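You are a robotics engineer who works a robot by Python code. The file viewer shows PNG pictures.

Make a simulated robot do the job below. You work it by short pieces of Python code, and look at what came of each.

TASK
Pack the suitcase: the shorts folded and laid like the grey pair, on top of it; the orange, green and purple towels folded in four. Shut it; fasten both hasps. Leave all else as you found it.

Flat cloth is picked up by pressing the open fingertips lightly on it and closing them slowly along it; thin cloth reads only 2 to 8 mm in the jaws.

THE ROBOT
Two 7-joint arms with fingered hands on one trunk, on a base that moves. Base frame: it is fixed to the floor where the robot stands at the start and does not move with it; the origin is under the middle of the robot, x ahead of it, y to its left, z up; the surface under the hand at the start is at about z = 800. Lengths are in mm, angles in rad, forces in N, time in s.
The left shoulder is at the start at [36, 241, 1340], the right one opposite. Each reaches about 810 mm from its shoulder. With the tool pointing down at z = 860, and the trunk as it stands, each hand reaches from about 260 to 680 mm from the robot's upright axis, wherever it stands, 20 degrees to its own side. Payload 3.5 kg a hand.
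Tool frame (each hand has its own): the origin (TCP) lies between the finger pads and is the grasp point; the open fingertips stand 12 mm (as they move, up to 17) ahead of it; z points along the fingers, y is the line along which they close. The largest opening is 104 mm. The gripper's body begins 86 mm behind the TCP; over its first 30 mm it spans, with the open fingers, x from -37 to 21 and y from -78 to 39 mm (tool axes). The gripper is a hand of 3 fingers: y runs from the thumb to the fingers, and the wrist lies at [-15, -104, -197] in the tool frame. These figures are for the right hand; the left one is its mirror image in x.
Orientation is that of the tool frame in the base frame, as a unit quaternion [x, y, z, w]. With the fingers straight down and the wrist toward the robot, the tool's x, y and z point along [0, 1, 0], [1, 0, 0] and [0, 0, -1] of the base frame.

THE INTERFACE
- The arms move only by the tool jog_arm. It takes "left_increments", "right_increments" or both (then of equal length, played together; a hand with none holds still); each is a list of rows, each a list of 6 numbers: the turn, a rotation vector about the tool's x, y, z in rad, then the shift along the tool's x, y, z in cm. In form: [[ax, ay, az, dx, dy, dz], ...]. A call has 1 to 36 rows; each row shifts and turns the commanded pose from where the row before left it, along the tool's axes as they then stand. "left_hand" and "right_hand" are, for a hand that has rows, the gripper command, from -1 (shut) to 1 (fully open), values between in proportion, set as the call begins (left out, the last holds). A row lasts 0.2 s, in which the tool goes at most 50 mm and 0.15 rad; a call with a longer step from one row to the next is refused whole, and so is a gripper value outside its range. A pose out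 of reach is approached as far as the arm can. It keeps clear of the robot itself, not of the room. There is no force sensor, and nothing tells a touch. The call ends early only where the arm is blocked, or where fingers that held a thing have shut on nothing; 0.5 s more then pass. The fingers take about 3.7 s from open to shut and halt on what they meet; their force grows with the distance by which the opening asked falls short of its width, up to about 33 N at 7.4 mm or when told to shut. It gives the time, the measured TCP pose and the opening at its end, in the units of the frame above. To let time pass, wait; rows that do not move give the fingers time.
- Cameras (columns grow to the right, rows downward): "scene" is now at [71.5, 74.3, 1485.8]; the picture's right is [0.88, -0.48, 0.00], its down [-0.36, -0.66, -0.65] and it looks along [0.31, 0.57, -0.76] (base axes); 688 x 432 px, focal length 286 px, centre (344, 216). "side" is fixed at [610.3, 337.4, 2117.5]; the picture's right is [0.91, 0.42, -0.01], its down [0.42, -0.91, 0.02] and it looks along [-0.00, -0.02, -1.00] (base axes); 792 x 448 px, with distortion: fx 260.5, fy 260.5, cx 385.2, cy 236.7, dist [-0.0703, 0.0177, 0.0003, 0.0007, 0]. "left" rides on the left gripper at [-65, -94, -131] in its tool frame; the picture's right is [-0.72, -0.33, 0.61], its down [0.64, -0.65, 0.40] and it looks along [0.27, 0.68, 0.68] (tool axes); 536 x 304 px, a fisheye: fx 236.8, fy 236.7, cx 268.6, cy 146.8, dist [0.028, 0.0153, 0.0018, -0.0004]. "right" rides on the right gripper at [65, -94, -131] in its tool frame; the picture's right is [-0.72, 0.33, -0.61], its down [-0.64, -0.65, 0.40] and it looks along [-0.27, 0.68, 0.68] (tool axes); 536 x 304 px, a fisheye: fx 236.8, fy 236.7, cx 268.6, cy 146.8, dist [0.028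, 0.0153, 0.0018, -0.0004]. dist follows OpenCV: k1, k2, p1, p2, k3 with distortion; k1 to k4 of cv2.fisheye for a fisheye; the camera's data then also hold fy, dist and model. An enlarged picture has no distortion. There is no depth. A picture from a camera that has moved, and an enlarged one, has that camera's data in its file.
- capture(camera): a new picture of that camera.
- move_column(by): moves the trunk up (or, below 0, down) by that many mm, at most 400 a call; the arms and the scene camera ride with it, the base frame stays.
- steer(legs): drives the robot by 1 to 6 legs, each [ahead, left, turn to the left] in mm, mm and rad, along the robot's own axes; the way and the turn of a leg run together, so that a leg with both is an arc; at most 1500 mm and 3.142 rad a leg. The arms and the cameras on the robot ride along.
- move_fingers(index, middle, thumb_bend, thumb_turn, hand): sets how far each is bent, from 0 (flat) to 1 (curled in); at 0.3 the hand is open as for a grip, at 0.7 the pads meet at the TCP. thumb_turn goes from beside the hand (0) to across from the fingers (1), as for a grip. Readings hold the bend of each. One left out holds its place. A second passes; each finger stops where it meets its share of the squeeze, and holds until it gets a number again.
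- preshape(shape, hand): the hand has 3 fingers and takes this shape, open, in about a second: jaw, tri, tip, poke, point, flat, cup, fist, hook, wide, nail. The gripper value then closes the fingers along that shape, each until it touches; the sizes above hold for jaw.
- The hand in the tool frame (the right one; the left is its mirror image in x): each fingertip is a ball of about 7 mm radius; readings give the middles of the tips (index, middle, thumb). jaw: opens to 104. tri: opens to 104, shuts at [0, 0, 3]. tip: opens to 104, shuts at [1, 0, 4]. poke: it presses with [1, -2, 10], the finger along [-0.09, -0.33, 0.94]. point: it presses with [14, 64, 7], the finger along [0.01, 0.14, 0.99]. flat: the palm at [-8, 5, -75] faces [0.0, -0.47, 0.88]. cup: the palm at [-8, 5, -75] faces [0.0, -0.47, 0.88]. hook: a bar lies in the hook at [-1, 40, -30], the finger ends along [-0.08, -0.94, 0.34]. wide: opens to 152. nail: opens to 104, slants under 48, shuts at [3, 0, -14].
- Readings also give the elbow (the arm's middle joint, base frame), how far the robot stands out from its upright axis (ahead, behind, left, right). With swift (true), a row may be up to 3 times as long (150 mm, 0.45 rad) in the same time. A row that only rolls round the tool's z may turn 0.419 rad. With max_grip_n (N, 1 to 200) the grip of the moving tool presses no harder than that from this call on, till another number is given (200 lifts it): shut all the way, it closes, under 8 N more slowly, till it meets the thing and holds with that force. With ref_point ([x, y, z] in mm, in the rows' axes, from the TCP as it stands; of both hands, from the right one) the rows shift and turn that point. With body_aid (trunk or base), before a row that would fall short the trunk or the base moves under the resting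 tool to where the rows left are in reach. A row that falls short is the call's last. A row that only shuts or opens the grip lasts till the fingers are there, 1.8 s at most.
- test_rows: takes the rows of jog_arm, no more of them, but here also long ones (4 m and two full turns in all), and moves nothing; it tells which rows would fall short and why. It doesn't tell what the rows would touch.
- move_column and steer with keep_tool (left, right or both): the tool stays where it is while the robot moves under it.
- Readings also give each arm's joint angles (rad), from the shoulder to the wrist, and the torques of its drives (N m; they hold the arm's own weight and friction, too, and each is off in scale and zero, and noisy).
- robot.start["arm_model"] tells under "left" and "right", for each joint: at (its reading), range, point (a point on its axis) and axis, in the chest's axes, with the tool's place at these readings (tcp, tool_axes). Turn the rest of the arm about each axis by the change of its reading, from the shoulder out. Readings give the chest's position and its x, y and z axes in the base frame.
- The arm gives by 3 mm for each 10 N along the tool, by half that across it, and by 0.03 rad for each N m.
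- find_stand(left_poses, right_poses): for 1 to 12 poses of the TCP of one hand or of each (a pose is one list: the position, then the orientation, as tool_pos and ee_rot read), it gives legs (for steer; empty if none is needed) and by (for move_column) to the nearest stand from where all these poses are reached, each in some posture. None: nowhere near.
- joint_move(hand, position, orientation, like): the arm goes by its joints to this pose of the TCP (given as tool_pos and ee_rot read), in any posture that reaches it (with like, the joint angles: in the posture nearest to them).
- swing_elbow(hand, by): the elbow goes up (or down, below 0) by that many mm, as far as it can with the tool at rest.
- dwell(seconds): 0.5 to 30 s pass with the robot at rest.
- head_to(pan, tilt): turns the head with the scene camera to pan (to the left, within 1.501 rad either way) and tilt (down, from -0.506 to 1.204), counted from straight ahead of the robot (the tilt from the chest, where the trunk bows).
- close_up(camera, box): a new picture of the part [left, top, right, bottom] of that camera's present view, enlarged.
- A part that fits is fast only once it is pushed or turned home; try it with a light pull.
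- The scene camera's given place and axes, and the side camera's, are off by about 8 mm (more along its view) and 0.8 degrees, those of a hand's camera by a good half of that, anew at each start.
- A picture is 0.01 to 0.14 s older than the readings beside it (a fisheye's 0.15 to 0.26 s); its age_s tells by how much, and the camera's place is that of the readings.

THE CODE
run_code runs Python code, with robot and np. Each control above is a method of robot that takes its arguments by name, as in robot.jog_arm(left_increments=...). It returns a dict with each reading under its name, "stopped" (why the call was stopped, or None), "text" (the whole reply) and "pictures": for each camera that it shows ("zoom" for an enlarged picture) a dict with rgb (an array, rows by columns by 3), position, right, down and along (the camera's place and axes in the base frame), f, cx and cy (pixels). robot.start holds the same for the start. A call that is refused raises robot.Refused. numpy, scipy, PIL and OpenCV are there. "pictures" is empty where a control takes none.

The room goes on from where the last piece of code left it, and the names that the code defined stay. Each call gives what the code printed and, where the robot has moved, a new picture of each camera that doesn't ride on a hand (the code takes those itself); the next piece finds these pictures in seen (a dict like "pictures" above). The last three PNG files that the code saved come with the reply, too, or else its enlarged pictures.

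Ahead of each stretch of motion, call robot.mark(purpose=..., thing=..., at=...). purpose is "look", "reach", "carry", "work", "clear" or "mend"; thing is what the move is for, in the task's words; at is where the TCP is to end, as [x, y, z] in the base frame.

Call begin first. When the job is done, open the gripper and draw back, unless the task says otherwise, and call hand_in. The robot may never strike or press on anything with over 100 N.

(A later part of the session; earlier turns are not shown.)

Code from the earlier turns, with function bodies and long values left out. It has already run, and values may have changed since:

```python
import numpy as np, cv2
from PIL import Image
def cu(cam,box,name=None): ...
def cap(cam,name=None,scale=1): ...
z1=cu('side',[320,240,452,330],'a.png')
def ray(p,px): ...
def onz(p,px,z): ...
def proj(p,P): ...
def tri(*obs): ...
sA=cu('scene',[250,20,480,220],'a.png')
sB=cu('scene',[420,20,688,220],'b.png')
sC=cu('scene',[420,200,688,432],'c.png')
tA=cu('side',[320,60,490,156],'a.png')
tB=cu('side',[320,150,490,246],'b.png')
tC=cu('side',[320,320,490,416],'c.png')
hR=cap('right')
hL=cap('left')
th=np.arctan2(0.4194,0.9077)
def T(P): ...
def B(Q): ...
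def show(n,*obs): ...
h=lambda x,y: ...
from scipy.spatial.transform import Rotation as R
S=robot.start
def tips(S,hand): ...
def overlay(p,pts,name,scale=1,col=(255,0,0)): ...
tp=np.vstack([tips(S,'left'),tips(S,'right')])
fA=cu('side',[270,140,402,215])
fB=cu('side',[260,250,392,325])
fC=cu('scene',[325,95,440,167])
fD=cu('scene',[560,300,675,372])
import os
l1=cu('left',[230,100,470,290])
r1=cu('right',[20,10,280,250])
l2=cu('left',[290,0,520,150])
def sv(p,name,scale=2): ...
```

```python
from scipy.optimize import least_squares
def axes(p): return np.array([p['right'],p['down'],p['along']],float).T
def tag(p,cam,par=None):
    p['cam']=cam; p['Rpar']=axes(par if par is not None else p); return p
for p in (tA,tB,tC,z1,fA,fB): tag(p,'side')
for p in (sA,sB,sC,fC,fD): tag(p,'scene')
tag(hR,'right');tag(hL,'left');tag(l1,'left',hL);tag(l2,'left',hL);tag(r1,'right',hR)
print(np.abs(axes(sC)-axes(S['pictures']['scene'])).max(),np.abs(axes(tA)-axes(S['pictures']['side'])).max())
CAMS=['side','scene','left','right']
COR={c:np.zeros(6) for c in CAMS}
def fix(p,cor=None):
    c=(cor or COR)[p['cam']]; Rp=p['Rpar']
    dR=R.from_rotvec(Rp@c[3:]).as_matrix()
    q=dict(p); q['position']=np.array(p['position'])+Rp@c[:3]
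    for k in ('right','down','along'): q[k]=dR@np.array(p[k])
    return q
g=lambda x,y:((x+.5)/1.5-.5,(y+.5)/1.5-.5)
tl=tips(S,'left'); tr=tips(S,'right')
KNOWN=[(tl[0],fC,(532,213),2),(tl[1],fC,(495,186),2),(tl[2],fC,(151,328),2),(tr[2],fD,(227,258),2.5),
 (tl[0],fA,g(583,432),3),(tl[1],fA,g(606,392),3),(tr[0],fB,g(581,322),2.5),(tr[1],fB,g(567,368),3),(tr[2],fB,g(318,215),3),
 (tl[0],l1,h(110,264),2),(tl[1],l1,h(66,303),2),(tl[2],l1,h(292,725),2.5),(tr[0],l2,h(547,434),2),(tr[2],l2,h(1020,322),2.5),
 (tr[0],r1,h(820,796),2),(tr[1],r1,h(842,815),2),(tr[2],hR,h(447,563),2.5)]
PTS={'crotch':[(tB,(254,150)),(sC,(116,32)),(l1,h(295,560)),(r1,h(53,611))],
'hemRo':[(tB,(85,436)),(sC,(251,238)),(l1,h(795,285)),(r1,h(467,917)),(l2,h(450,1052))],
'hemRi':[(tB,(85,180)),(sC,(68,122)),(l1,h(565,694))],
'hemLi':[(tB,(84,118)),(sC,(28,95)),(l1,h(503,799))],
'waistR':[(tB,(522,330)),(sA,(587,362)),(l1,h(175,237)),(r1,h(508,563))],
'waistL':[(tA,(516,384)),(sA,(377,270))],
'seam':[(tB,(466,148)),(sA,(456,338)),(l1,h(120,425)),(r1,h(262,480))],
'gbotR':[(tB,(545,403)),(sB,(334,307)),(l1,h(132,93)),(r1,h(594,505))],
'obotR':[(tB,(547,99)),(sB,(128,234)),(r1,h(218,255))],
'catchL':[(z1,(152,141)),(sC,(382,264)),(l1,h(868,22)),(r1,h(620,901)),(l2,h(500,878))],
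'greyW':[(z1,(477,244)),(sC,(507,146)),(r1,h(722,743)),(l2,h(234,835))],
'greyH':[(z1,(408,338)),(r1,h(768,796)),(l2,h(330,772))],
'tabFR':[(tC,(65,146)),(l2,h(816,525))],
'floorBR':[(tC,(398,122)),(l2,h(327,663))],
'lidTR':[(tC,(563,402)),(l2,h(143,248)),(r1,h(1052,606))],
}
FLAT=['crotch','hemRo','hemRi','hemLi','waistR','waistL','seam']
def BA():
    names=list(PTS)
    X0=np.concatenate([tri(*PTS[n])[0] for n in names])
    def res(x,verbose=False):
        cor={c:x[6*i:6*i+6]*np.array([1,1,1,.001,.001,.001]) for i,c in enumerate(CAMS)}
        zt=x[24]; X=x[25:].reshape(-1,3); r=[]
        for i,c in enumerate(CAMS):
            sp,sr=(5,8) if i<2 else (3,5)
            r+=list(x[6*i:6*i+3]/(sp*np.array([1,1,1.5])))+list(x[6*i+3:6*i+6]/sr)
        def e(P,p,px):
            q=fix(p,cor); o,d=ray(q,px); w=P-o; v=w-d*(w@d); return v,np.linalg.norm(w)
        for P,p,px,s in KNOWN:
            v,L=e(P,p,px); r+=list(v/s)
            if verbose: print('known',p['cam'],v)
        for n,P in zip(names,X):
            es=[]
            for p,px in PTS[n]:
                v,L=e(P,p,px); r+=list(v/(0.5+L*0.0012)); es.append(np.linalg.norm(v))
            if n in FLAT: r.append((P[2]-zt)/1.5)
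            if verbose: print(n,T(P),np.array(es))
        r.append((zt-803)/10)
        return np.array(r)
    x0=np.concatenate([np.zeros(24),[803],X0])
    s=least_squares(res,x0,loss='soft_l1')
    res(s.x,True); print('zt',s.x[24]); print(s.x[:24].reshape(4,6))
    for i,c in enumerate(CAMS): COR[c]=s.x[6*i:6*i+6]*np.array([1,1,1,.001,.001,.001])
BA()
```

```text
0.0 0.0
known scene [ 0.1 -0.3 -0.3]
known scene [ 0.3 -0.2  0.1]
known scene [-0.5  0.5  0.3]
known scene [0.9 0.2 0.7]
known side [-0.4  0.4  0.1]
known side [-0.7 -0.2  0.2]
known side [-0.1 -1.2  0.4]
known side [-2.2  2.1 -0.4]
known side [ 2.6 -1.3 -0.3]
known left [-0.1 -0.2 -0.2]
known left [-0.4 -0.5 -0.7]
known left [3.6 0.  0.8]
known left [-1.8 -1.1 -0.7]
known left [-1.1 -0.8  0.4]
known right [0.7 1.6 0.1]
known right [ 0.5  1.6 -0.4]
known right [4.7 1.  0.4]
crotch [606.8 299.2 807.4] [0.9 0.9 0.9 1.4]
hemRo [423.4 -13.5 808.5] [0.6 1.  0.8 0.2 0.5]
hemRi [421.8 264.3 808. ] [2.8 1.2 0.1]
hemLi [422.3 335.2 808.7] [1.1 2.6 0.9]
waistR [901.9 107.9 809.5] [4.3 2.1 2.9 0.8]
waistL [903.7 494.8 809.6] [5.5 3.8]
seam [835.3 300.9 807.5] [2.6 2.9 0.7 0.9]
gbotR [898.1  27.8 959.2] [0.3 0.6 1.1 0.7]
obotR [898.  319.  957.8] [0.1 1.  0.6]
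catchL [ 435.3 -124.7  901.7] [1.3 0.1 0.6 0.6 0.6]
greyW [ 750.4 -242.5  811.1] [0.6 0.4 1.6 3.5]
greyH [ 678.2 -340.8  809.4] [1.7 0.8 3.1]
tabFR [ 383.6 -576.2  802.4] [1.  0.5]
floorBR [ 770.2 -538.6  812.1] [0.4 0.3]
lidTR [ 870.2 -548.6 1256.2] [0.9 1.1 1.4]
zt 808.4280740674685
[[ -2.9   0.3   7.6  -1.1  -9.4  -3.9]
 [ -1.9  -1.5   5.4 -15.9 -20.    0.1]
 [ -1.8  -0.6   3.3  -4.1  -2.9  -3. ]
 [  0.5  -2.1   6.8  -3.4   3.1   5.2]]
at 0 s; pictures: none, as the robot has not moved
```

```python
def M(n,*obs):
    X,e=tri(*[(fix(p),px) for p,px in obs]); print(n,T(X),e); return T(X)
def Z(p,px,z,n=None):
    X=T(onz(fix(p),px,z))
    if n: print(n,X)
    return X
Z(tB,(48,20),801,'table front');Z(tB,(48,430),801,'table front');Z(tA,(63,272),801,'table FL');Z(tC,(65,146),801,'table FR');Z(tA,(530,268),801,'table left')
Z(sA,(400,250),801,'table back');Z(sB,(340,370),801,'table back');Z(r1,h(350,428),801,'table back')
Z(tA,(97,280),806,'hem left');Z(tA,(262,304),806,'notch left');Z(tB,(250,414),806,'notch R')
M('rail back R end',(tB,(612,440)),(sB,(466,155)),(r1,h(686,318)))
M('rail mid',(tB,(612,55)),(sB,(181,81)))
M('rail wall R',(tB,(722,445)),(sB,(479,122)),(r1,h(698,293)))
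M('green top R',(tB,(613,419)),(sB,(445,131)),(r1,h(667,266)))
M('purple bot near',(tA,(111,300)),(sA,(174,333)))
M('purple bot far',(tA,(375,289)),(sA,(297,232)))
M('purple top near',(tA,(58,165)),(sA,(131,163)))
M('case rim FL',(z1,(163,48)),(l1,h(765,137)),(r1,h(520,868)),(l2,h(428,955)))
M('case rim BL',(z1,(520,45)),(l1,h(285,72)),(r1,h(614,621)),(l2,h(110,913)))
M('case rim FR',(tC,(100,178)),(l2,h(733,427)))
M('case rim BR',(tC,(420,181)),(l2,h(305,582)))
M('lid TL',(z1,(683,88)),(r1,h(762,230)),(sB,(555,88)))
M('lid BL',(z1,(536,55)),(r1,h(624,603)),(sB,(357,393)))
M('catchR',(tC,(92,87)),(l2,h(697,535)))
M('hasp L tip',(z1,(783,243)),(r1,h(901,220)))
M('hasp L base',(z1,(719,224)),(r1,h(850,318)))
M('hasp R tip',(tC,(652,347)),(l2,h(33,255)))
for n,px in dict(g_foldL=(216,60),g_foldR=(213,321),g_waistL=(481,60),g_waistR=(477,244),g_hem=(408,338),g_hem2=(393,355),g_hem_in=(408,264)).items(): Z(z1,px,815,n)
for z in (1180,):
    for n,px in dict(pr_near=(8,168),pr_far=(443,163),pr_wall=(443,58),or_L=(602,97),or_wall=(712,90),ptow0=(58,165),ptow1=(391,162),otowL=(602,114)).items(): Z(tA,px,z,n)
    for n,px in dict(otowR=(613,41),gL=(613,67),gR=(613,419)).items(): Z(tB,px,z,n)
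```

```text
table front [380.7 442.8 801. ]
table front [380.4  -7.  801. ]
table FL [380.5 629.7 801. ]
table FR [ 382.3 -577.3  801. ]
table left [914.8 630.6 801. ]
table back [997.4 500.3 801. ]
table back [992.1 -25.8 801. ]
table back [997.7 306.  801. ]
hem left [420.8 618.1 806. ]
notch left [609.9 589.8 806. ]
notch R [604.   11.8 806. ]
rail back R end [ 914.3   -2.6 1165. ] [5.6, 3.1, 2.5]
rail mid [ 910.6  303.8 1168.9] [0.0, 0.0]
rail wall R [ 998.8   -2.2 1168.8] [2.0, 2.3, 1.9]
green top R [ 910.9   20.8 1182.9] [0.6, 2.2, 1.6]
purple bot near [467.  531.1 959.4] [0.1, 0.1]
purple bot far [733.1 538.6 963.1] [0.4, 0.4]
purple top near [ 468.8  545.5 1179.1] [3.4, 3.4]
case rim FL [446.8 -39.1 917.3] [4.1, 2.3, 1.7, 0.8]
case rim BL [781.8 -37.  912.6] [6.1, 4.8, 3.3, 2.1]
case rim FR [ 447.2 -557.4  912.7] [0.8, 0.8]
case rim BR [ 787.6 -554.5  915.6] [0.3, 0.3]
lid TL [ 868.   -36.  1251.7] [0.8, 2.2, 3.0]
lid BL [798.3 -40.  927.6] [0.2, 0.5, 0.7]
catchR [ 435.2 -466.6  894.9] [1.2, 1.2]
hasp L tip [ 914.9 -126.  1324.1] [1.4, 1.4]
hasp L base [ 890.2 -125.5 1262.6] [0.4, 0.4]
hasp R tip [ 917.  -467.4 1318.6] [2.5, 2.5]
g_foldL [482.9 -55.2 815. ]
g_foldR [ 480. -323.  815.]
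g_waistL [752.8 -53.7 815. ]
g_waistR [ 749.7 -241.3  815. ]
g_hem [ 679.8 -338.4  815. ]
g_hem2 [ 664.6 -356.   815. ]
g_hem_in [ 679.5 -262.5  815. ]
pr_near [ 425.8  546.2 1180. ]
pr_far [ 779.8  547.1 1180. ]
pr_wall [ 779.3  630.8 1180. ]
or_L [ 907.1  598.5 1180. ]
or_wall [ 994.9  603.1 1180. ]
ptow0 [ 466.8  548.2 1180. ]
ptow1 [ 737.8  548.2 1180. ]
otowL [ 907.3  584.9 1180. ]
otowR [ 908.7  311.5 1180. ]
gL [ 908.9  291.6 1180. ]
gR [ 911.4   20.1 1180. ]
at 0 s; pictures: none, as the robot has not moved
```

```python
a=cu('side',[440,270,480,305]); b=cu('right',[370,0,430,30]); c=cu('scene',[500,325,550,365]); d=cu('scene',[330,270,600,432])
Image.fromarray(a['rgb']).save('a.png'); Image.fromarray(np.hstack([cv2.resize(b['rgb'],(int(b['rgb'].shape[1]*432/b['rgb'].shape[0]),432)),c['rgb']])).save('b.png')
Image.fromarray(np.clip(d['rgb']*1.8,0,255).astype(np.uint8)).save('c.png')
r=robot.test_rows(left_increments=[[0,0,0,0,10,30]]); print(r.keys()); print(r['text'])
r=robot.test_rows(left_increments=[[0,0,0,0,50,30]]); print(r['text'])
```

```text
dict_keys(['stopped', 'text', 'every row is in reach', 'left fingertips at the last pose, as now bent (base frame)', 'pictures'])
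every row is in reach
left fingertips at the last pose, as now bent (base frame): [[462.0, 389.0, 911.0], [463.0, 406.0, 910.0], [345.0, 395.0, 912.0]]
left hand would fall short: row 1 (row 1: the arm is stretched; short by 149.0 mm and 0.0 rad; the last pose is in reach with the trunk moved by -400.0 mm; with body_aid the robot looks for a place from which the rows are in reach)
left fingertips at the last pose, as now bent (base frame): [[862.0, 389.0, 911.0], [863.0, 406.0, 910.0], [745.0, 395.0, 912.0]]
at 0 s; pictures: scene, side, a.png, b.png, c.png
```

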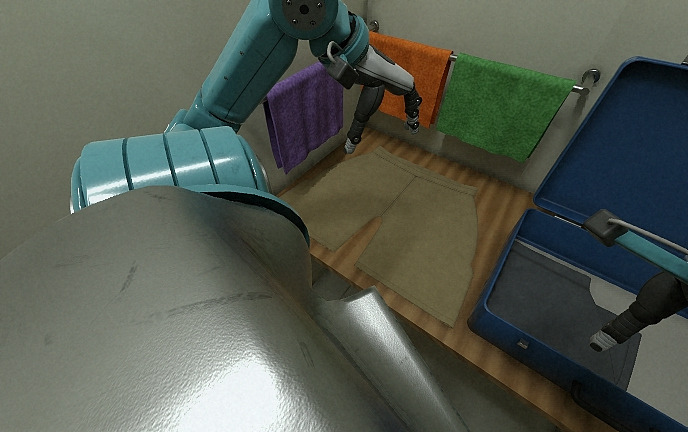

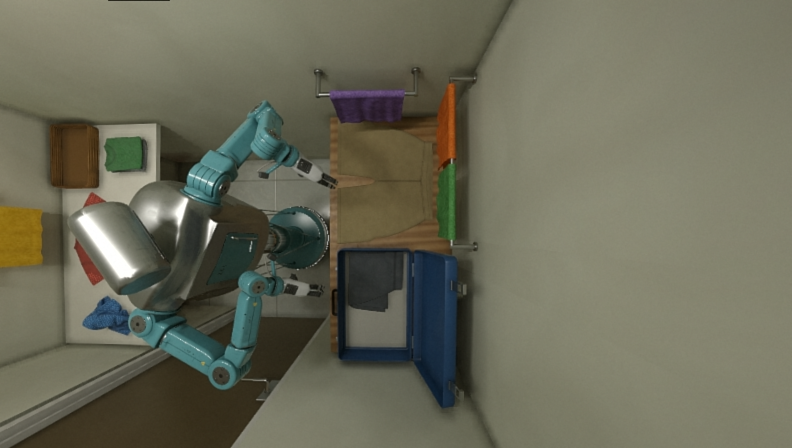

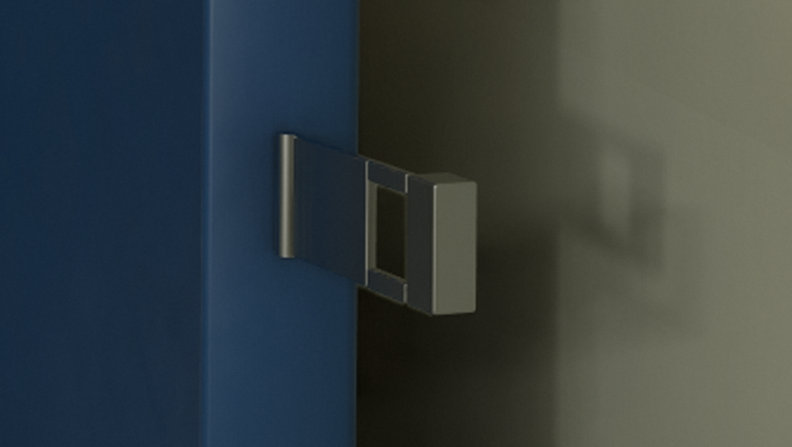

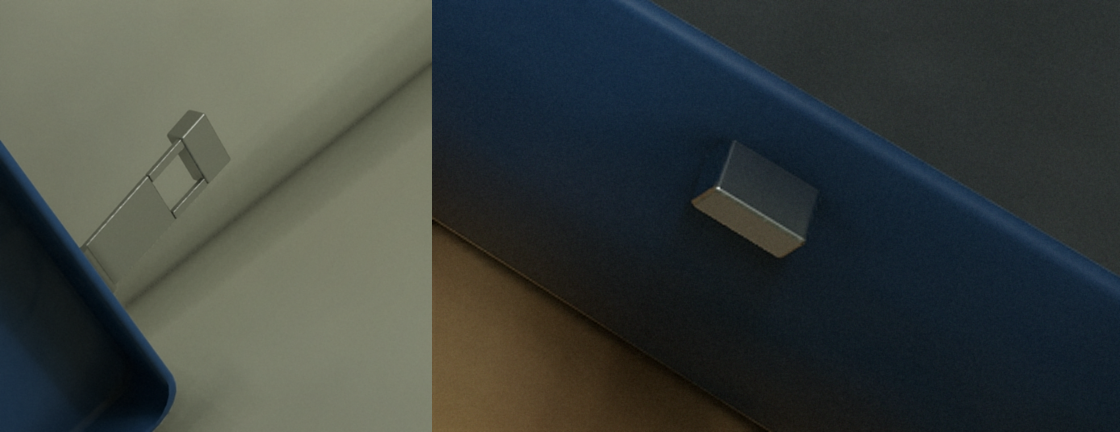

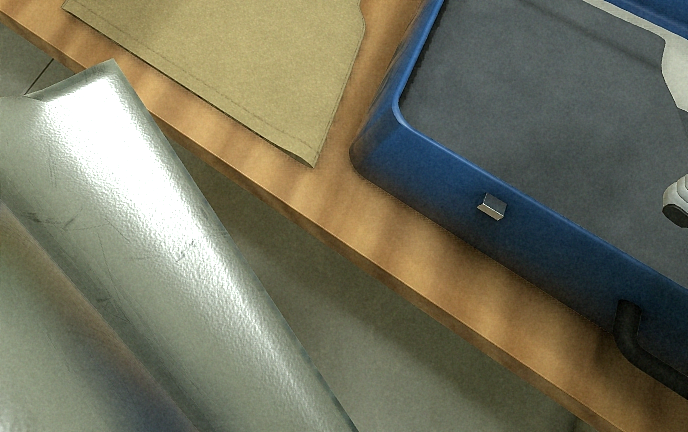

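```python
AM=S['arm_model']
def rot(a,t):
    K=np.array([[0,-a[2],a[1]],[a[2],0,-a[0]],[-a[1],a[0],0]]); return np.eye(3)+np.sin(t)*K+(1-np.cos(t))*K@K
MOD={hd:dict(at=np.array(AM[hd]['at']),rng=np.array(AM[hd]['range']),pt=np.array(AM[hd]['point']),ax=np.array([np.array(a)/np.linalg.norm(a) for a in AM[hd]['axis']]),tcp=np.array(AM[hd]['tcp']),R=R.from_matrix(np.array(AM[hd]['tool_axes']).T).as_matrix()) for hd in ('left','right')}
def fk(hd,q):
    m=MOD[hd]; Rm=np.eye(3); t=np.zeros(3); P=[];A=[]
    for i in range(7):
        P.append(Rm@m['pt'][i]+t); A.append(Rm@m['ax'][i])
        Ri=rot(m['ax'][i],q[i]-m['at'][i]); t=t+Rm@(m['pt'][i]-Ri@m['pt'][i]); Rm=Rm@Ri
    return Rm@m['tcp']+t,Rm@m['R'],np.array(P),np.array(A)
for hd in MOD:
    p,Rm,P,A=fk(hd,S[hd+'_joint angles']); C=np.array(S['chest axes']).T
    print(C@p+S['chest position'],np.linalg.norm(np.diff(P,axis=0),axis=1),np.linalg.norm(P[3]-P[1]),np.linalg.norm(P[5]-P[3]),Rm.T@(P[6]-p),Rm.T@(P[5]-p))
    print(fk(hd,np.zeros(7))[2],fk(hd,np.zeros(7))[0]); print(fk(hd,np.zeros(7))[3],fk(hd,np.zeros(7))[1])
import re
for dz in (20,30,45):
  for dy in (36,38,40,42,44,46,48,50,53,56,60):
    r=robot.test_rows(left_increments=[[0,0,0,-14,dy,dz]]); t=r['text'].split('\n')[0]
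    print(dz,dy,re.findall(r'short by [\d.]+|trunk moved by -?[\d.]+|base[^;]*',t)[:3])
```

```text
[ 303.6  395.8 1213.3] [ 67.   90.5 213.1  93.6 189.4  55. ] 302.97092086260926 279.8659310129614 [  15.2  -71.4 -153.3] [  15.1 -104.5 -197.2]
[[  20.   173.5    0. ]
 [  20.   240.5    0. ]
 [  19.9  240.5  -90.5]
 [  48.7  240.5 -301.6]
 [  20.   240.5 -390.6]
 [  20.   240.5 -580. ]
 [  20.   240.5 -635. ]] [ -15.3  225.3 -800.4]
[[ 0. -1.  0.]
 [ 1.  0. -0.]
 [-0. -0.  1.]
 [-0. -1. -0.]
 [ 0.  0.  1.]
 [-0. -1.  0.]
 [-0. -0.  1.]] [[ 0.   0.8 -0.6]
 [ 1.  -0.   0. ]
 [-0.  -0.6 -0.8]]
[ 408.    36.5 1163. ] [ 67.   90.5 213.1  93.7 189.3  55. ] 302.96937185941204 279.92773955393227 [ -15.1  -71.3 -153.3] [ -15.1 -104.5 -197.2]
[[  20.  -173.5    0. ]
 [  20.  -240.5    0. ]
 [  20.  -240.5  -90.5]
 [  48.7 -240.5 -301.6]
 [  20.  -240.5 -390.8]
 [  20.  -240.5 -580.1]
 [  20.  -240.5 -635.1]] [ -15.3 -225.4 -800.4]
[[ 0. -1.  0.]
 [-1.  0.  0.]
 [-0.  0. -1.]
 [ 0. -1. -0.]
 [-0. -0. -1.]
 [-0. -1.  0.]
 [-0. -0. -1.]] [[ 0.   0.8 -0.6]
 [ 1.  -0.  -0. ]
 [-0.  -0.6 -0.8]]
20 36 []
20 38 []
20 40 []
20 42 ['short by 17.0', 'trunk moved by -50.0']
20 44 ['short by 39.0', 'trunk moved by -100.0']
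20 46 ['short by 59.0', 'trunk moved by -200.0']
20 48 ['short by 80.0', 'trunk moved by -300.0']
20 50 ['short by 100.0', 'base 100.0 mm ahead and 0.0 to the left and the trunk moved by -150.0']
20 53 ['short by 132.0', 'base 100.0 mm ahead and 0.0 to the left and the trunk moved by -300.0']
20 56 ['short by 163.0', 'base 200.0 mm ahead and 0.0 to the left']
20 60 ['short by 204.0', 'base 200.0 mm ahead and 0.0 to the left and the trunk moved by -150.0']
30 36 []
30 38 ['short by 8.0', 'trunk moved by -100.0']
30 40 ['short by 28.0', 'trunk moved by -150.0']
30 42 ['short by 49.0', 'trunk moved by -200.0']
30 44 ['short by 69.0', 'trunk moved by -250.0']
30 46 ['short by 89.0', 'trunk moved by -300.0']
30 48 ['short by 108.0', 'trunk moved by -250.0']
30 50 ['short by 130.0', 'trunk moved by -300.0']
30 53 ['short by 158.0', 'base 100.0 mm ahead and 0.0 to the left and the trunk moved by -300.0']
30 56 ['short by 189.0', 'base 100.0 mm ahead and 0.0 to the left and the trunk moved by -300.0']
30 60 ['short by 228.0', 'base 200.0 mm ahead and 0.0 to the left and the trunk moved by -150.0']
45 36 ['short by 70.0', 'trunk moved by -150.0']
45 38 ['short by 87.0', 'trunk moved by -200.0']
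45 40 ['short by 105.0', 'trunk moved by -250.0']
45 42 ['short by 122.0', 'trunk moved by -250.0']
45 44 ['short by 141.0', 'trunk moved by -300.0']
45 46 ['short by 158.0', 'trunk moved by -300.0']
45 48 ['short by 176.0', 'trunk moved by -350.0']
45 50 ['short by 195.0', 'trunk moved by -400.0']
45 53 ['short by 222.0', 'trunk moved by -350.0']
45 56 ['short by 250.0', 'base 100.0 mm ahead and 0.0 to the left and the trunk moved by -300.0']
45 60 ['short by 287.0', 'base 200.0 mm ahead and 0.0 to the left and the trunk moved by -300.0']
at 0 s; pictures: scene, side
```

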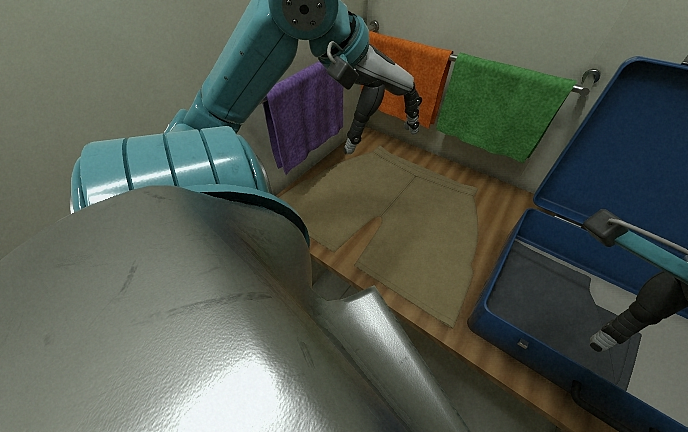

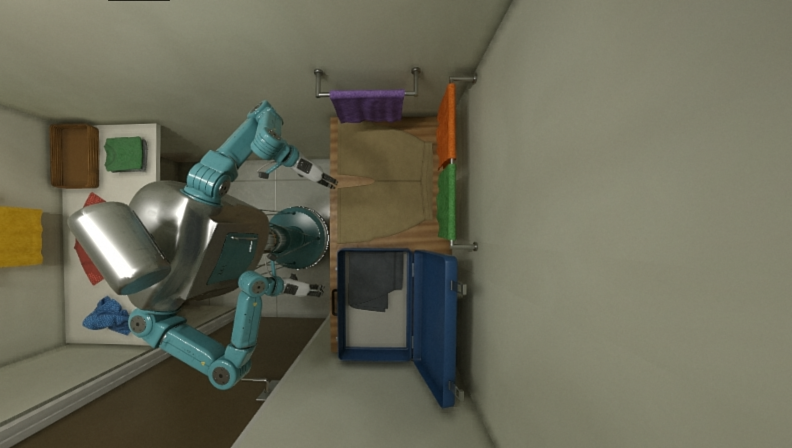

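```python
def Rz(a): return R.from_rotvec([0,0,a]).as_matrix()
R0=np.array([[0,1,0],[1,0,0],[0,0,-1]],float).T
def ori(yaw,pitch=0,roll=0):
    # degrees, in base axes; yaw: heading of tool y; pitch>0: fingertips lean toward +y; roll>0: fingertips lean to the left of y
    return Rz(np.radians(yaw))@R.from_rotvec([0,-np.radians(pitch),0]).as_matrix()@R.from_rotvec([np.radians(roll),0,0]).as_matrix()@R0
def row(p0,Ra,p1,Rb):
    return list(R.from_matrix(Ra.T@Rb).as_rotvec())+list(Ra.T@(np.array(p1)-np.array(p0))/10)
def cur(hd,st=None):
    st=st or ST; return np.array(st[hd+'_tool_pos'],float),R.from_quat(st[hd+'_ee_rot']).as_matrix()
ST=S
p0,Ra=cur('left')
for z in (1100,950,880):
  for y,yaw in ((240,0),(100,0),(100,-40),(0,-50),(-100,-60)):
    a=np.array([430,y,z]); Rb=ori(yaw)
    rows=[row([0,0,0],Ra,a-p0,Rb)]+[row([0,0,0],Rb,[-20,0,0],Rb) for i in range(16)]
    pr,Rr=cur('right')
    rr=[row(pr,Rr,[350,-450,1150],Rr)]+[[0]*6]*16
    t=robot.test_rows(left_increments=rows,right_increments=rr)['text'].split('\n')[0]
    print(z,y,yaw,t[:230])
```

```text
1100 240 0 left hand would fall short: row 5, 6, 7, 8, 9, 10, 11, 12, 13, 14, 15, 16, 17 (row 5: joint 4 at its end (1 is at the shoulder); short by 21.0 mm and 0.0 rad; the last pose is in reach with the trunk moved by 200.0 mm; with body_a
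1100 100 0 left hand would fall short: row 1, 6, 7, 8, 9, 10, 11, 12, 13, 14, 15, 16, 17 (row 1: joint 4 at its end (1 is at the shoulder); short by 308.0 mm and 0.0 rad; no clear posture reaches the last pose from here; it does with the bas
1100 100 -40 left hand would fall short: row 7, 8, 9, 10, 11, 12, 13, 14, 15, 16, 17 (row 7: joint 4 at its end (1 is at the shoulder); short by 20.0 mm and 0.0 rad; the last pose is in reach with the trunk moved by 250.0 mm; with body_aid the
1100 0 -50 left hand would fall short: row 1, 8, 9, 10, 11, 12, 13, 14, 15, 16, 17 (row 1: joint 4 at its end (1 is at the shoulder); short by 388.0 mm and 0.785 rad; no clear posture reaches the last pose from here; it does with the base -7
1100 -100 -60 left hand would fall short: row 1, 2, 3, 4, 5, 6, 7, 8, 9, 10, 11, 12, 13, 14, 15, 16, 17 (row 1: joint 4 at its end (1 is at the shoulder); short by 489.0 mm and 0.977 rad; the last pose is in reach with the trunk moved by -350.0
950 240 0 left hand would fall short: row 9, 10, 11, 12, 13, 14, 15, 16, 17 (row 9: joint 4 at its end (1 is at the shoulder); short by 4.0 mm and 0.0 rad; the last pose is in reach with the trunk moved by 50.0 mm; with body_aid the robot l
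950 100 0 left hand would fall short: row 1, 9, 10, 11, 12, 13, 14, 15, 16, 17 (row 1: joint 4 at its end (1 is at the shoulder); short by 385.0 mm and 0.0 rad; no clear posture reaches the last pose from here; it does with the base 100.0 m
950 100 -40 left hand would fall short: row 1, 11, 12, 13, 14, 15, 16, 17 (row 1: joint 4 at its end (1 is at the shoulder); short by 364.0 mm and 0.611 rad; the last pose is in reach with the trunk moved by 100.0 mm; with body_aid the robot 
950 0 -50 left hand would fall short: row 1, 9, 10, 11, 12, 13, 14, 15, 16, 17 (row 1: joint 4 at its end (1 is at the shoulder); short by 456.0 mm and 0.803 rad; no clear posture reaches the last pose from here; it does with the base -71.0
950 -100 -60 left hand would fall short: row 1, 10, 11, 12, 13, 14, 15, 16, 17 (row 1: joint 4 at its end (1 is at the shoulder); short by 541.0 mm and 0.977 rad; no clear posture reaches the last pose from here; it does with the base -71.0 mm
880 240 0 every row is in reach
880 100 0 left hand would fall short: row 1, 11, 12, 13, 14, 15, 16, 17 (row 1: joint 4 at its end (1 is at the shoulder); short by 429.0 mm and 0.0 rad; no clear posture reaches the last pose from here; it does with the base -71.0 mm ahead
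880 100 -40 left hand would fall short: row 1, 17 (row 1: joint 4 at its end (1 is at the shoulder); short by 406.0 mm and 0.611 rad; the last pose is in reach with the trunk moved by 50.0 mm; with body_aid the robot looks for a place from wh
880 0 -50 left hand would fall short: row 1, 13, 14, 15, 16, 17 (row 1: joint 4 at its end (1 is at the shoulder); short by 497.0 mm and 0.803 rad; no clear posture reaches the last pose from here; it does with the base -71.0 mm ahead and -
880 -100 -60 left hand would fall short: row 1, 12, 13, 14, 15, 16, 17 (row 1: joint 4 at its end (1 is at the shoulder); short by 577.0 mm and 0.977 rad; no clear posture reaches the last pose from here; it does with the base -100.0 mm ahead
at 0 s; pictures: scene, side
```

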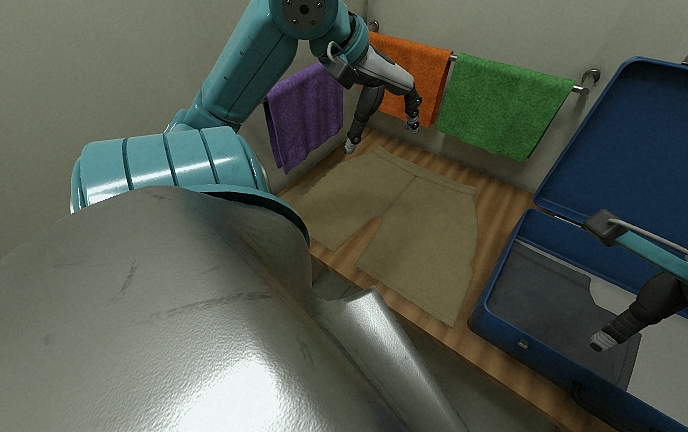

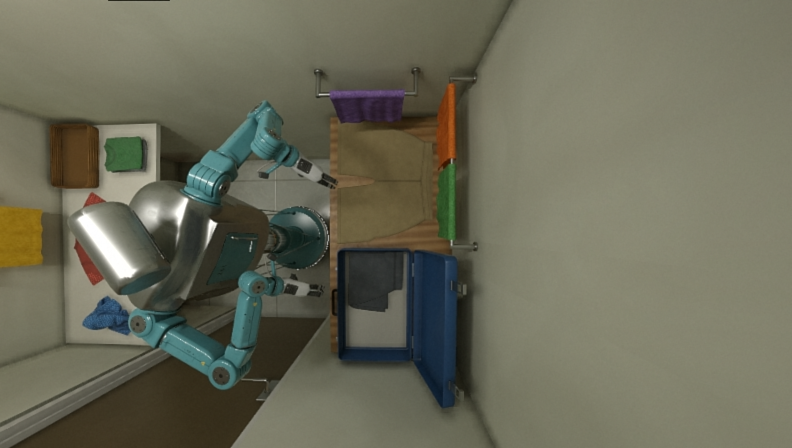

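```python
tD=tag(cu('side',[100,160,340,320],'a.png'),'side')
tE=tag(cu('side',[150,280,350,420],'b.png'),'side')
pts=[[x,y,z] for z in (1341,943,0) for x,y in ((0,0),(100,0),(0,150),(0,-150))]
overlay(fix(tD),pts+[[240*np.cos(a),240*np.sin(a),100] for a in np.linspace(0,6.28,30)],'a.png',1.5)
```

```text
at 0 s; pictures: b.png, a.png
```

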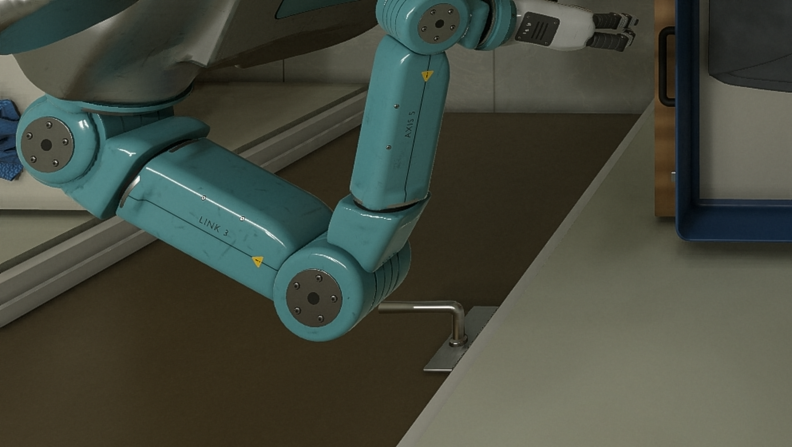

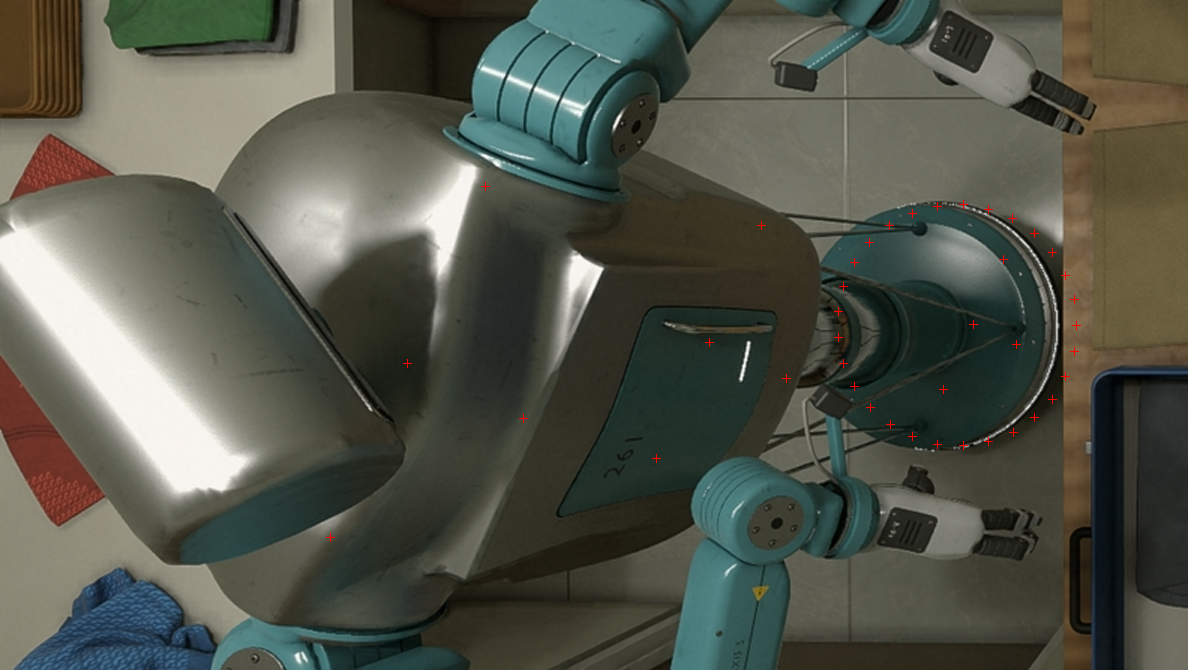

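```python
RT0={hd:fk(hd,np.zeros(7))[1] for hd in MOD}
WR={'left':np.array([15.1,-104.5,-197.2]),'right':np.array([-15.1,-104.5,-197.2])}
SG={'left':1,'right':-1}
def Ry_(a): return R.from_rotvec([0,a,0]).as_matrix()
PSI=np.radians(np.arange(-180,180,4.))
def ik(hd,p,Rm,psi=PSI):
    # chest frame. psi=0: elbow down; >0: outward.  returns q (n,2,7), elbow (n,3), wrist
    s=SG[hd]; sh=np.array([20,s*240.5,0.]); W=p+Rm@WR[hd]; d=W-sh; L=np.linalg.norm(d)
    a=np.hypot(28.7,301.6); b=np.hypot(28.7,278.4); c=(L*L-a*a-b*b)/(2*a*b)
    if abs(c)>1: return None
    q4=np.arccos(c)-np.arctan2(28.7,301.6)-np.arctan2(28.7,278.4)
    # elbow offset forward while the forearm swings forward
    q4=np.arccos(c)+np.arctan2(28.7,301.6)+np.arctan2(28.7,278.4)
    e0=np.array([28.7,0,-301.6]); w0=e0+Ry_(-q4)@np.array([-28.7,0,-278.4])
    n0=w0/np.linalg.norm(w0); m0=e0-n0*(e0@n0); m0/=np.linalg.norm(m0); F0=np.array([n0,m0,np.cross(n0,m0)]).T
    n=d/L; ref=np.array([-0.3,0,-1.]); m=ref-n*(ref@n); m/=np.linalg.norm(m); k=np.cross(n,m)*s
    mm=np.cos(psi)[:,None]*m+np.sin(psi)[:,None]*k
    F=np.stack([np.tile(n,(len(psi),1)),mm,np.cross(n,mm)],2); Rs=F@F0.T
    E=sh+Rs@e0
    Rw=Ry_(-q4).T@np.transpose(Rs,(0,2,1))@Rm@RT0[hd].T
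    # Rs=Ry(a)Rx(b)Rz(c)
    bb=np.arcsin(np.clip(-Rs[:,1,2],-1,1)); aa=np.arctan2(Rs[:,0,2],Rs[:,2,2]); cc=np.arctan2(Rs[:,1,0],Rs[:,1,1])
    be=np.arccos(np.clip(Rw[:,2,2],-1,1)); al=np.arctan2(Rw[:,1,2],Rw[:,0,2]); ga=np.arctan2(Rw[:,2,1],-Rw[:,2,0])
    wrap=lambda x:(x+np.pi)%(2*np.pi)-np.pi
    Q=np.zeros((len(psi),2,7)); Q[:,:,0]=-aa[:,None];Q[:,:,1]=s*bb[:,None];Q[:,:,2]=s*cc[:,None];Q[:,:,3]=q4
    Q[:,0,4]=s*al;Q[:,0,5]=-be;Q[:,0,6]=s*ga
    Q[:,1,4]=wrap(s*al+np.pi);Q[:,1,5]=be;Q[:,1,6]=wrap(s*ga+np.pi)
    return Q,E,W
for hd in MOD:
    p,Rm,P,A=fk(hd,S[hd+'_joint angles']); Q,E,W=ik(hd,p,Rm)
    i=np.argmin(np.linalg.norm(E-P[3],axis=1)); print(hd,np.degrees(PSI[i]),Q[i].round(2).tolist(),S[hd+'_joint angles'],E[i],P[3])
```

```text
left 32.0 [[-0.15, 1.07, 0.86, 2.47, 1.33, -1.79, 0.5], [-0.15, 1.07, 0.86, 2.47, -1.81, 1.79, -2.65]] [-0.117, 1.058, 0.841, 2.47, 1.325, -1.819, 0.489] [  19.3  516.  -126.1] [  23.9  513.8 -130.6]
right 104.0 [[1.65, 0.15, -1.53, 1.95, 0.98, -1.73, 1.74], [1.65, 0.15, -1.53, 1.95, -2.16, 1.73, -1.4]] [1.663, 0.148, -1.546, 1.946, 0.99, -1.716, 1.745] [ 321.5 -256.4   24.7] [ 321.2 -256.6   28.6]
at 0 s; pictures: none, as the robot has not moved
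```

```python
def chest_of(bu,bv,hdg,by):
    pit=max(0,0.045-by*0.00083); Rc=Rz(np.radians(hdg))@Ry_(pit)
    return np.array([bu,bv,1341+by])+Rz(np.radians(hdg))@np.array([398*np.sin(pit),0,0]),Rc
def sdbox(P,lo,hi):
    lo=np.array(lo,float);hi=np.array(hi,float); q=np.maximum(lo-P,P-hi)
    return np.linalg.norm(np.maximum(q,0),axis=-1)+np.minimum(q.max(-1),0)
OBS={'ptowel':([467,530,957],[738,560,1183]),'prail':([416,538,1160],[790,558,1180]),'ppost1':([416,540,1160],[436,640,1180]),'ppost2':([770,540,1160],[790,640,1180]),
 'otowel':([895,312,957],[925,585,1183]),'gtowel':([895,20,957],[925,292,1183]),'brail':([901,-12,1160],[921,612,1180]),'bpost1':([901,-12,1160],[999,8,1180]),'bpost2':([901,592,1160],[999,612,1180]),
 'cL':([443,-40,800],[792,-34,916]),'cR':([443,-560,800],[792,-554,916]),'cF':([443,-560,800],[449,-34,916]),'cB':([786,-560,800],[792,-34,916]),
 'lid1':([795,-560,916],[860,-34,1030]),'lid2':([818,-560,1030],[885,-34,1145]),'lid3':([842,-560,1145],[910,-34,1260]),
 'doorh':([150,-600,950],[400,-510,1120])}
OFF=set()
def room(P,names=False,table=True):
    ds={'wallL':633-P[...,1],'wallB':997-P[...,0],'wallR':P[...,1]+578}
    if table: ds['table']=sdbox(P,[381,-600,775],[1000,640,801])
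    for k,(lo,hi) in OBS.items():
        if k not in OFF: ds[k]=sdbox(P,lo,hi)
    if names: return ds
    return np.min(list(ds.values()),axis=0)
def torso(Pc): return sdbox(Pc,[-110,-115,-375],[95,115,60])-40
def handsph(hd,op=40):
    s=-SG[hd]; o=op/2
    a=[([-15*s,-71,-153],42),([-8*s,-45,-118],34),([-3*s,-15,-92],30),([-3*s,12,-68],27),([-3*s,16+o*.45,-40],20),([-3*s,8+o*.9,-15],15),
       ([0,-40-o*.25,-72],20),([0,-25-o*.6,-40],14),([0,-12-o*.9,-15],11),([65*s,-100,-138],24),([25*s,-88,-148],12)]
    return np.array([x[0] for x in a],float),np.array([x[1] for x in a],float)
def evalpose(hd,p,Rm,ch,op=40,psi=PSI):
    c,Rc=ch; out=ik(hd,Rc.T@(p-c),Rc.T@Rm,psi)
    if out is None: return None
    Q,E,W=out; rng=MOD[hd]['rng']; Q=Q[:,0]
    jm=np.minimum(Q-rng[:,0],rng[:,1]-Q); jm[:,3]=np.minimum((Q[:,3]-0.3),jm[:,3]*1.5); jm=jm.min(1)
    sh=np.array([20,SG[hd]*240.5,0.])
    pts=np.stack([sh+(E-sh)*t for t in (0,.3,.6,1)]+[E+(W-E)*t for t in (.33,.66,1)],1); rad=np.array([68,55,55,55,46,44,46.])
    selfc=(torso(pts[:,2:])-rad[2:]).min(1)
    Pw=pts@Rc.T+c; rc=(room(Pw)-rad).min(1)
    H,hr=handsph(hd,op); Hw=H@Rm.T+p
    hc=(room(Hw,table=False)-hr).min(); hs=(torso((Hw-c)@Rc)-hr).min()
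    return dict(Q=Q,jm=jm,selfc=np.minimum(selfc,hs),room=rc,hand=hc,Pw=Pw,Hw=Hw,rad=rad,hr=hr)
def score(e):
    if e is None: return -999,0
    s=np.minimum(np.minimum(e['jm']*200,e['selfc']+10),e['room']); i=np.argmax(s); return min(s[i],e['hand']+25),i
def best(hd,p,ch,yaws,pitch=0,roll=0):
    b=(-999,None,None)
    for y in yaws:
        s,i=score(evalpose(hd,np.array(p,float),ori(y,pitch,roll),ch))
        if s>b[0]: b=(round(s),y,round(np.degrees(PSI[i])))
    return b
import itertools,time
t0=time.time(); res=[]
for bu,bv,hdg,by in itertools.product((110,150,190,230),(100,175,250,320),(-15,0,15,30),(-100,-200,-300)):
    ch=chest_of(bu,bv,hdg,by)
    for name,near,far in (('Lnear','left','right'),('Rnear','right','left')):
        o=[]
        for hd,p,ys in ((far,(878,468,812),(-20,10,40,70)),(far,(878,135,812),(-50,-20,10,40)),(near,(448,590,812),(30,55,80)),(near,(448,14,812),(-60,-30,0,30))):
            b=best(hd,p,ch,ys); o.append(b)
            if b[0]<-60: break
        if len(o)==4: res.append((min(x[0] for x in o),name,bu,bv,hdg,by,o))
res.sort(key=lambda x:-x[0])
for r in res[:15]: print(r)
print(time.time()-t0)
```

```text
(-27, 'Lnear', 190, 175, 30, -200, [(41, 40, 4), (57, -20, 112), (26, 30, 0), (-27, -60, 80)])
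(-41, 'Rnear', 190, 320, -15, -200, [(2, -20, -136), (2, -50, -16), (-41, 80, 80), (-18, 30, -152)])
(-43, 'Lnear', 110, 175, 30, -300, [(-8, 40, -140), (57, -20, 92), (-5, 80, 168), (-43, -60, 108)])
(-43, 'Lnear', 230, 250, 15, -200, [(41, 40, 44), (57, -20, 116), (-43, 80, -12), (-36, -60, 96)])
(-43, 'Rnear', 230, 320, -15, -200, [(-32, -20, -160), (-32, -50, -28), (-43, 80, 84), (-43, 30, -180)])
(-44, 'Lnear', 150, 175, 30, -300, [(41, 40, 4), (57, -20, 104), (-11, 80, 168), (-44, -60, 100)])
(-45, 'Lnear', 150, 250, 15, -300, [(41, 40, 56), (57, -20, 100), (-38, 80, -180), (-45, -60, 104)])
(-47, 'Lnear', 230, 175, 30, -200, [(41, 40, 12), (39, -20, 68), (15, 80, 4), (-47, -60, 84)])
(-53, 'Lnear', 190, 175, 30, -300, [(41, 40, 28), (42, -20, 104), (-19, 80, 168), (-53, -60, 108)])
(-59, 'Rnear', 150, 320, -15, -300, [(12, 40, -32), (26, 10, 92), (-59, 80, 108), (-58, 30, -180)])
(-60, 'Lnear', 230, 250, 30, -100, [(41, 40, 4), (57, -20, 60), (32, 30, 4), (-60, -60, 100)])
(-61, 'Lnear', 230, 250, 30, -200, [(41, 40, 4), (57, -20, 100), (-10, 80, 8), (-61, -60, 84)])
(-62, 'Lnear', 190, 250, 30, -200, [(41, 40, -8), (57, -20, 96), (19, 55, 16), (-62, -60, 80)])
(-64, 'Lnear', 230, 175, 30, -300, [(41, 40, 48), (36, 40, -156), (-45, 80, -12), (-64, 0, -68)])
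(-66, 'Lnear', 150, 250, 30, -200, [(41, 40, -16), (57, -20, 72), (32, 30, 12), (-66, -60, 76)])
1.8081371784210205
at 0 s; pictures: none, as the robot has not moved
```

```python
t0=time.time(); res=[]
def best2(hd,p,ch,oris):
    b=(-999,None,None)
    for o in oris:
        s,i=score(evalpose(hd,np.array(p,float),ori(*o),ch))
        if s>b[0]: b=(round(s),o,round(np.degrees(PSI[i])))
    return b
for bu,bv,hdg,by in itertools.product((150,180,210,240,270),(80,120,160,200,240),(15,22,30,38),(-80,-130,-180,-230)):
    ch=chest_of(bu,bv,hdg,by); o=[]
    for hd,p,ys in (('right',(878,468,812),[(40,),(55,)]),('left',(448,590,812),[(25,),(40,),(55,)]),('right',(878,135,815),[(20,),(40,)]),('left',(448,14,820),[(y,pt) for y in (-30,-50,-70) for pt in (0,20)])):
        b=best2(hd,p,ch,ys); o.append(b)
        if b[0]<-20: break
    if len(o)==4: res.append((min(x[0] for x in o),bu,bv,hdg,by,o))
res.sort(key=lambda x:-x[0])
for r in res[:15]: print(r)
print(time.time()-t0)
```

```text
(-8, 150, 240, 22, -230, [(36, (40,), 8), (-2, (55,), 4), (52, (20,), 108), (-8, (-70, 20), 84)])
(-15, 150, 200, 30, -230, [(41, (40,), -8), (27, (40,), 8), (48, (20,), -144), (-15, (-70, 20), 72)])
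(-17, 150, 120, 38, -230, [(4, (40,), -140), (30, (40,), 28), (47, (20,), -144), (-17, (-70, 0), 80)])
(-18, 150, 200, 38, -180, [(41, (40,), -36), (30, (40,), 24), (52, (20,), -140), (-18, (-70, 20), 96)])
(-18, 150, 200, 38, -230, [(41, (40,), -24), (30, (40,), 16), (52, (20,), -148), (-18, (-70, 20), 92)])
(-18, 180, 200, 38, -130, [(41, (40,), -36), (30, (40,), 16), (52, (20,), -132), (-18, (-70, 20), 100)])
(-19, 180, 240, 30, -180, [(41, (40,), -12), (30, (40,), 12), (52, (20,), -140), (-19, (-70, 20), 100)])
(-20, 150, 240, 30, -180, [(41, (40,), -20), (30, (40,), 16), (52, (20,), -40), (-20, (-70, 20), 96)])
(-20, 180, 240, 22, -180, [(23, (40,), -4), (13, (55,), 4), (52, (20,), -24), (-20, (-70, 20), 72)])
(-21, 180, 240, 30, -230, [(41, (40,), -8), (5, (55,), 8), (52, (20,), -144), (-21, (-70, 20), 92)])
(-22, 150, 240, 30, -230, [(41, (40,), -12), (20, (40,), 12), (52, (20,), -144), (-22, (-70, 20), 92)])
(-23, 180, 240, 30, -130, [(41, (40,), -24), (30, (40,), 16), (52, (20,), -24), (-23, (-70, 20), 104)])
(-23, 210, 160, 38, -130, [(41, (40,), -20), (30, (40,), 12), (48, (20,), -24), (-23, (-70, 0), 92)])
(-24, 210, 160, 38, -180, [(41, (40,), -12), (30, (40,), 12), (43, (20,), -140), (-24, (-70, 0), 96)])
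(-25, 150, 160, 38, -180, [(-2, (40,), -144), (30, (40,), 16), (52, (20,), -40), (-25, (-70, 20), 52)])
2.1139416694641113
at 0 s; pictures: none, as the robot has not moved
```

```python
for by in (-130,-180,-230):
  resA=[];resB=[]
  for bu,bv,hdg in itertools.product((90,120,150,180,210,240),(-160,-80,0,60,120,160,200,240,280),(0,10,20,30,40)):
    ch=chest_of(bu,bv,hdg,by)
    a=best2('right',(878,468,812),ch,[(40,),(55,)])
    if a[0]>0:
        b=best2('left',(448,590,812),ch,[(25,),(40,),(55,)]); resA.append((min(a[0],b[0]),bu,bv,hdg,a,b))
    a=best2('right',(878,135,815),ch,[(20,),(40,)])
    if a[0]>0:
        b=best2('left',(448,14,820),ch,[(y,0) for y in (-10,-30,-50,-70)]); resB.append((min(a[0],b[0]),bu,bv,hdg,a,b))
  for rs in (resA,resB):
    rs.sort(key=lambda x:-x[0]); print(by)
    for r in rs[:10]: print('  ',r)
```

```text
-130
   (30, 150, 240, 40, (41, (40,), -132), (30, (40,), 24))
   (30, 180, 200, 40, (41, (40,), -36), (30, (40,), 20))
   (30, 180, 240, 30, (41, (40,), -24), (30, (40,), 16))
   (30, 180, 240, 40, (41, (40,), -36), (30, (40,), 24))
   (30, 180, 280, 30, (41, (40,), -24), (30, (40,), 16))
   (30, 210, 160, 40, (41, (40,), -20), (30, (40,), 12))
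   (30, 210, 200, 30, (34, (40,), -12), (30, (40,), 8))
   (30, 210, 200, 40, (41, (40,), -20), (30, (40,), 16))
   (30, 210, 240, 30, (41, (40,), -4), (30, (40,), 16))
   (30, 210, 240, 40, (41, (40,), -16), (30, (40,), 24))
-130
   (43, 120, -80, 40, (52, (20,), -132), (43, (-30, 0), 56))
   (40, 180, -160, 40, (40, (20,), -32), (43, (-30, 0), 36))
   (36, 120, 0, 30, (52, (20,), -36), (36, (-50, 0), 56))
   (36, 150, -80, 40, (52, (20,), 16), (36, (-50, 0), 56))
   (36, 210, -160, 40, (48, (20,), 0), (36, (-50, 0), 36))
   (33, 240, -160, 40, (42, (20,), 4), (33, (-50, 0), 24))
   (32, 90, 0, 40, (52, (20,), -128), (32, (-50, 0), 104))
   (32, 90, 60, 30, (45, (20,), -132), (32, (-50, 0), 104))
   (31, 120, 0, 40, (52, (20,), -40), (31, (-70, 0), 104))
   (31, 120, 60, 30, (52, (20,), 36), (31, (-70, 0), 100))
-180
   (30, 120, 200, 40, (41, (40,), -136), (30, (40,), 24))
   (30, 120, 240, 40, (41, (40,), -136), (30, (40,), 24))
   (30, 150, 160, 40, (41, (40,), -132), (30, (40,), 20))
   (30, 150, 200, 40, (41, (40,), -40), (30, (40,), 24))
   (30, 150, 240, 30, (41, (40,), -20), (30, (40,), 16))
   (30, 150, 240, 40, (41, (40,), -40), (30, (40,), 24))
   (30, 180, 160, 40, (41, (40,), -24), (30, (40,), 16))
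   (30, 180, 200, 30, (41, (40,), -4), (30, (40,), 8))
   (30, 180, 200, 40, (41, (40,), -24), (30, (40,), 20))
   (30, 180, 240, 30, (41, (40,), -12), (30, (40,), 12))
-180
   (43, 90, -80, 40, (52, (20,), -48), (43, (-30, 0), 72))
   (43, 150, -160, 40, (52, (20,), -16), (43, (-30, 0), 44))
   (36, 90, 0, 30, (52, (20,), 40), (36, (-50, 0), 72))
   (36, 120, -80, 40, (44, (20,), 36), (36, (-50, 0), 68))
   (36, 180, -160, 40, (37, (20,), 24), (36, (-50, 0), 40))
   (34, 150, -80, 30, (49, (20,), 32), (34, (-50, 0), 36))
   (34, 150, -80, 40, (34, (20,), 40), (34, (-50, 0), 48))
   (31, 90, 0, 40, (52, (20,), -48), (31, (-70, 0), 104))
   (31, 90, 60, 30, (52, (20,), 52), (31, (-70, 0), 104))
   (31, 90, 120, 20, (52, (20,), -24), (31, (-70, 0), 104))
-230
   (30, 90, 200, 40, (41, (40,), -136), (30, (40,), 28))
   (30, 120, 160, 40, (41, (40,), -132), (30, (40,), 20))
   (30, 120, 200, 40, (41, (40,), -44), (30, (40,), 24))
   (30, 150, 120, 40, (41, (40,), -32), (30, (40,), 32))
   (30, 150, 160, 40, (41, (40,), -28), (30, (40,), 16))
   (30, 150, 200, 40, (41, (40,), -28), (30, (40,), 20))
   (30, 180, 120, 40, (41, (40,), -16), (30, (40,), 32))
   (30, 180, 160, 40, (41, (40,), -16), (30, (40,), 12))
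   (30, 210, 60, 40, (41, (40,), 4), (30, (40,), 12))
   (30, 210, 120, 40, (41, (40,), -8), (30, (40,), 32))
-230
   (41, 120, -160, 40, (41, (20,), 36), (43, (-30, 0), 52))
   (36, 90, -80, 40, (42, (20,), -136), (36, (-50, 0), 80))
   (36, 120, -80, 30, (43, (20,), 136), (36, (-50, 0), 44))
   (36, 120, -80, 40, (37, (40,), -140), (36, (-50, 0), 56))
   (31, 90, 0, 30, (48, (20,), 124), (31, (-70, 0), 88))
   (31, 90, 0, 40, (49, (20,), -140), (31, (-70, 0), 104))
   (31, 90, 60, 20, (52, (20,), 128), (31, (-70, 0), 72))
   (31, 90, 160, 10, (52, (20,), 72), (31, (-70, 0), 80))
   (31, 120, 0, 20, (51, (20,), 136), (31, (-70, 0), 48))
   (31, 120, 0, 30, (40, (20,), 128), (31, (-70, 0), 60))
at 0 s; pictures: none, as the robot has not moved
```

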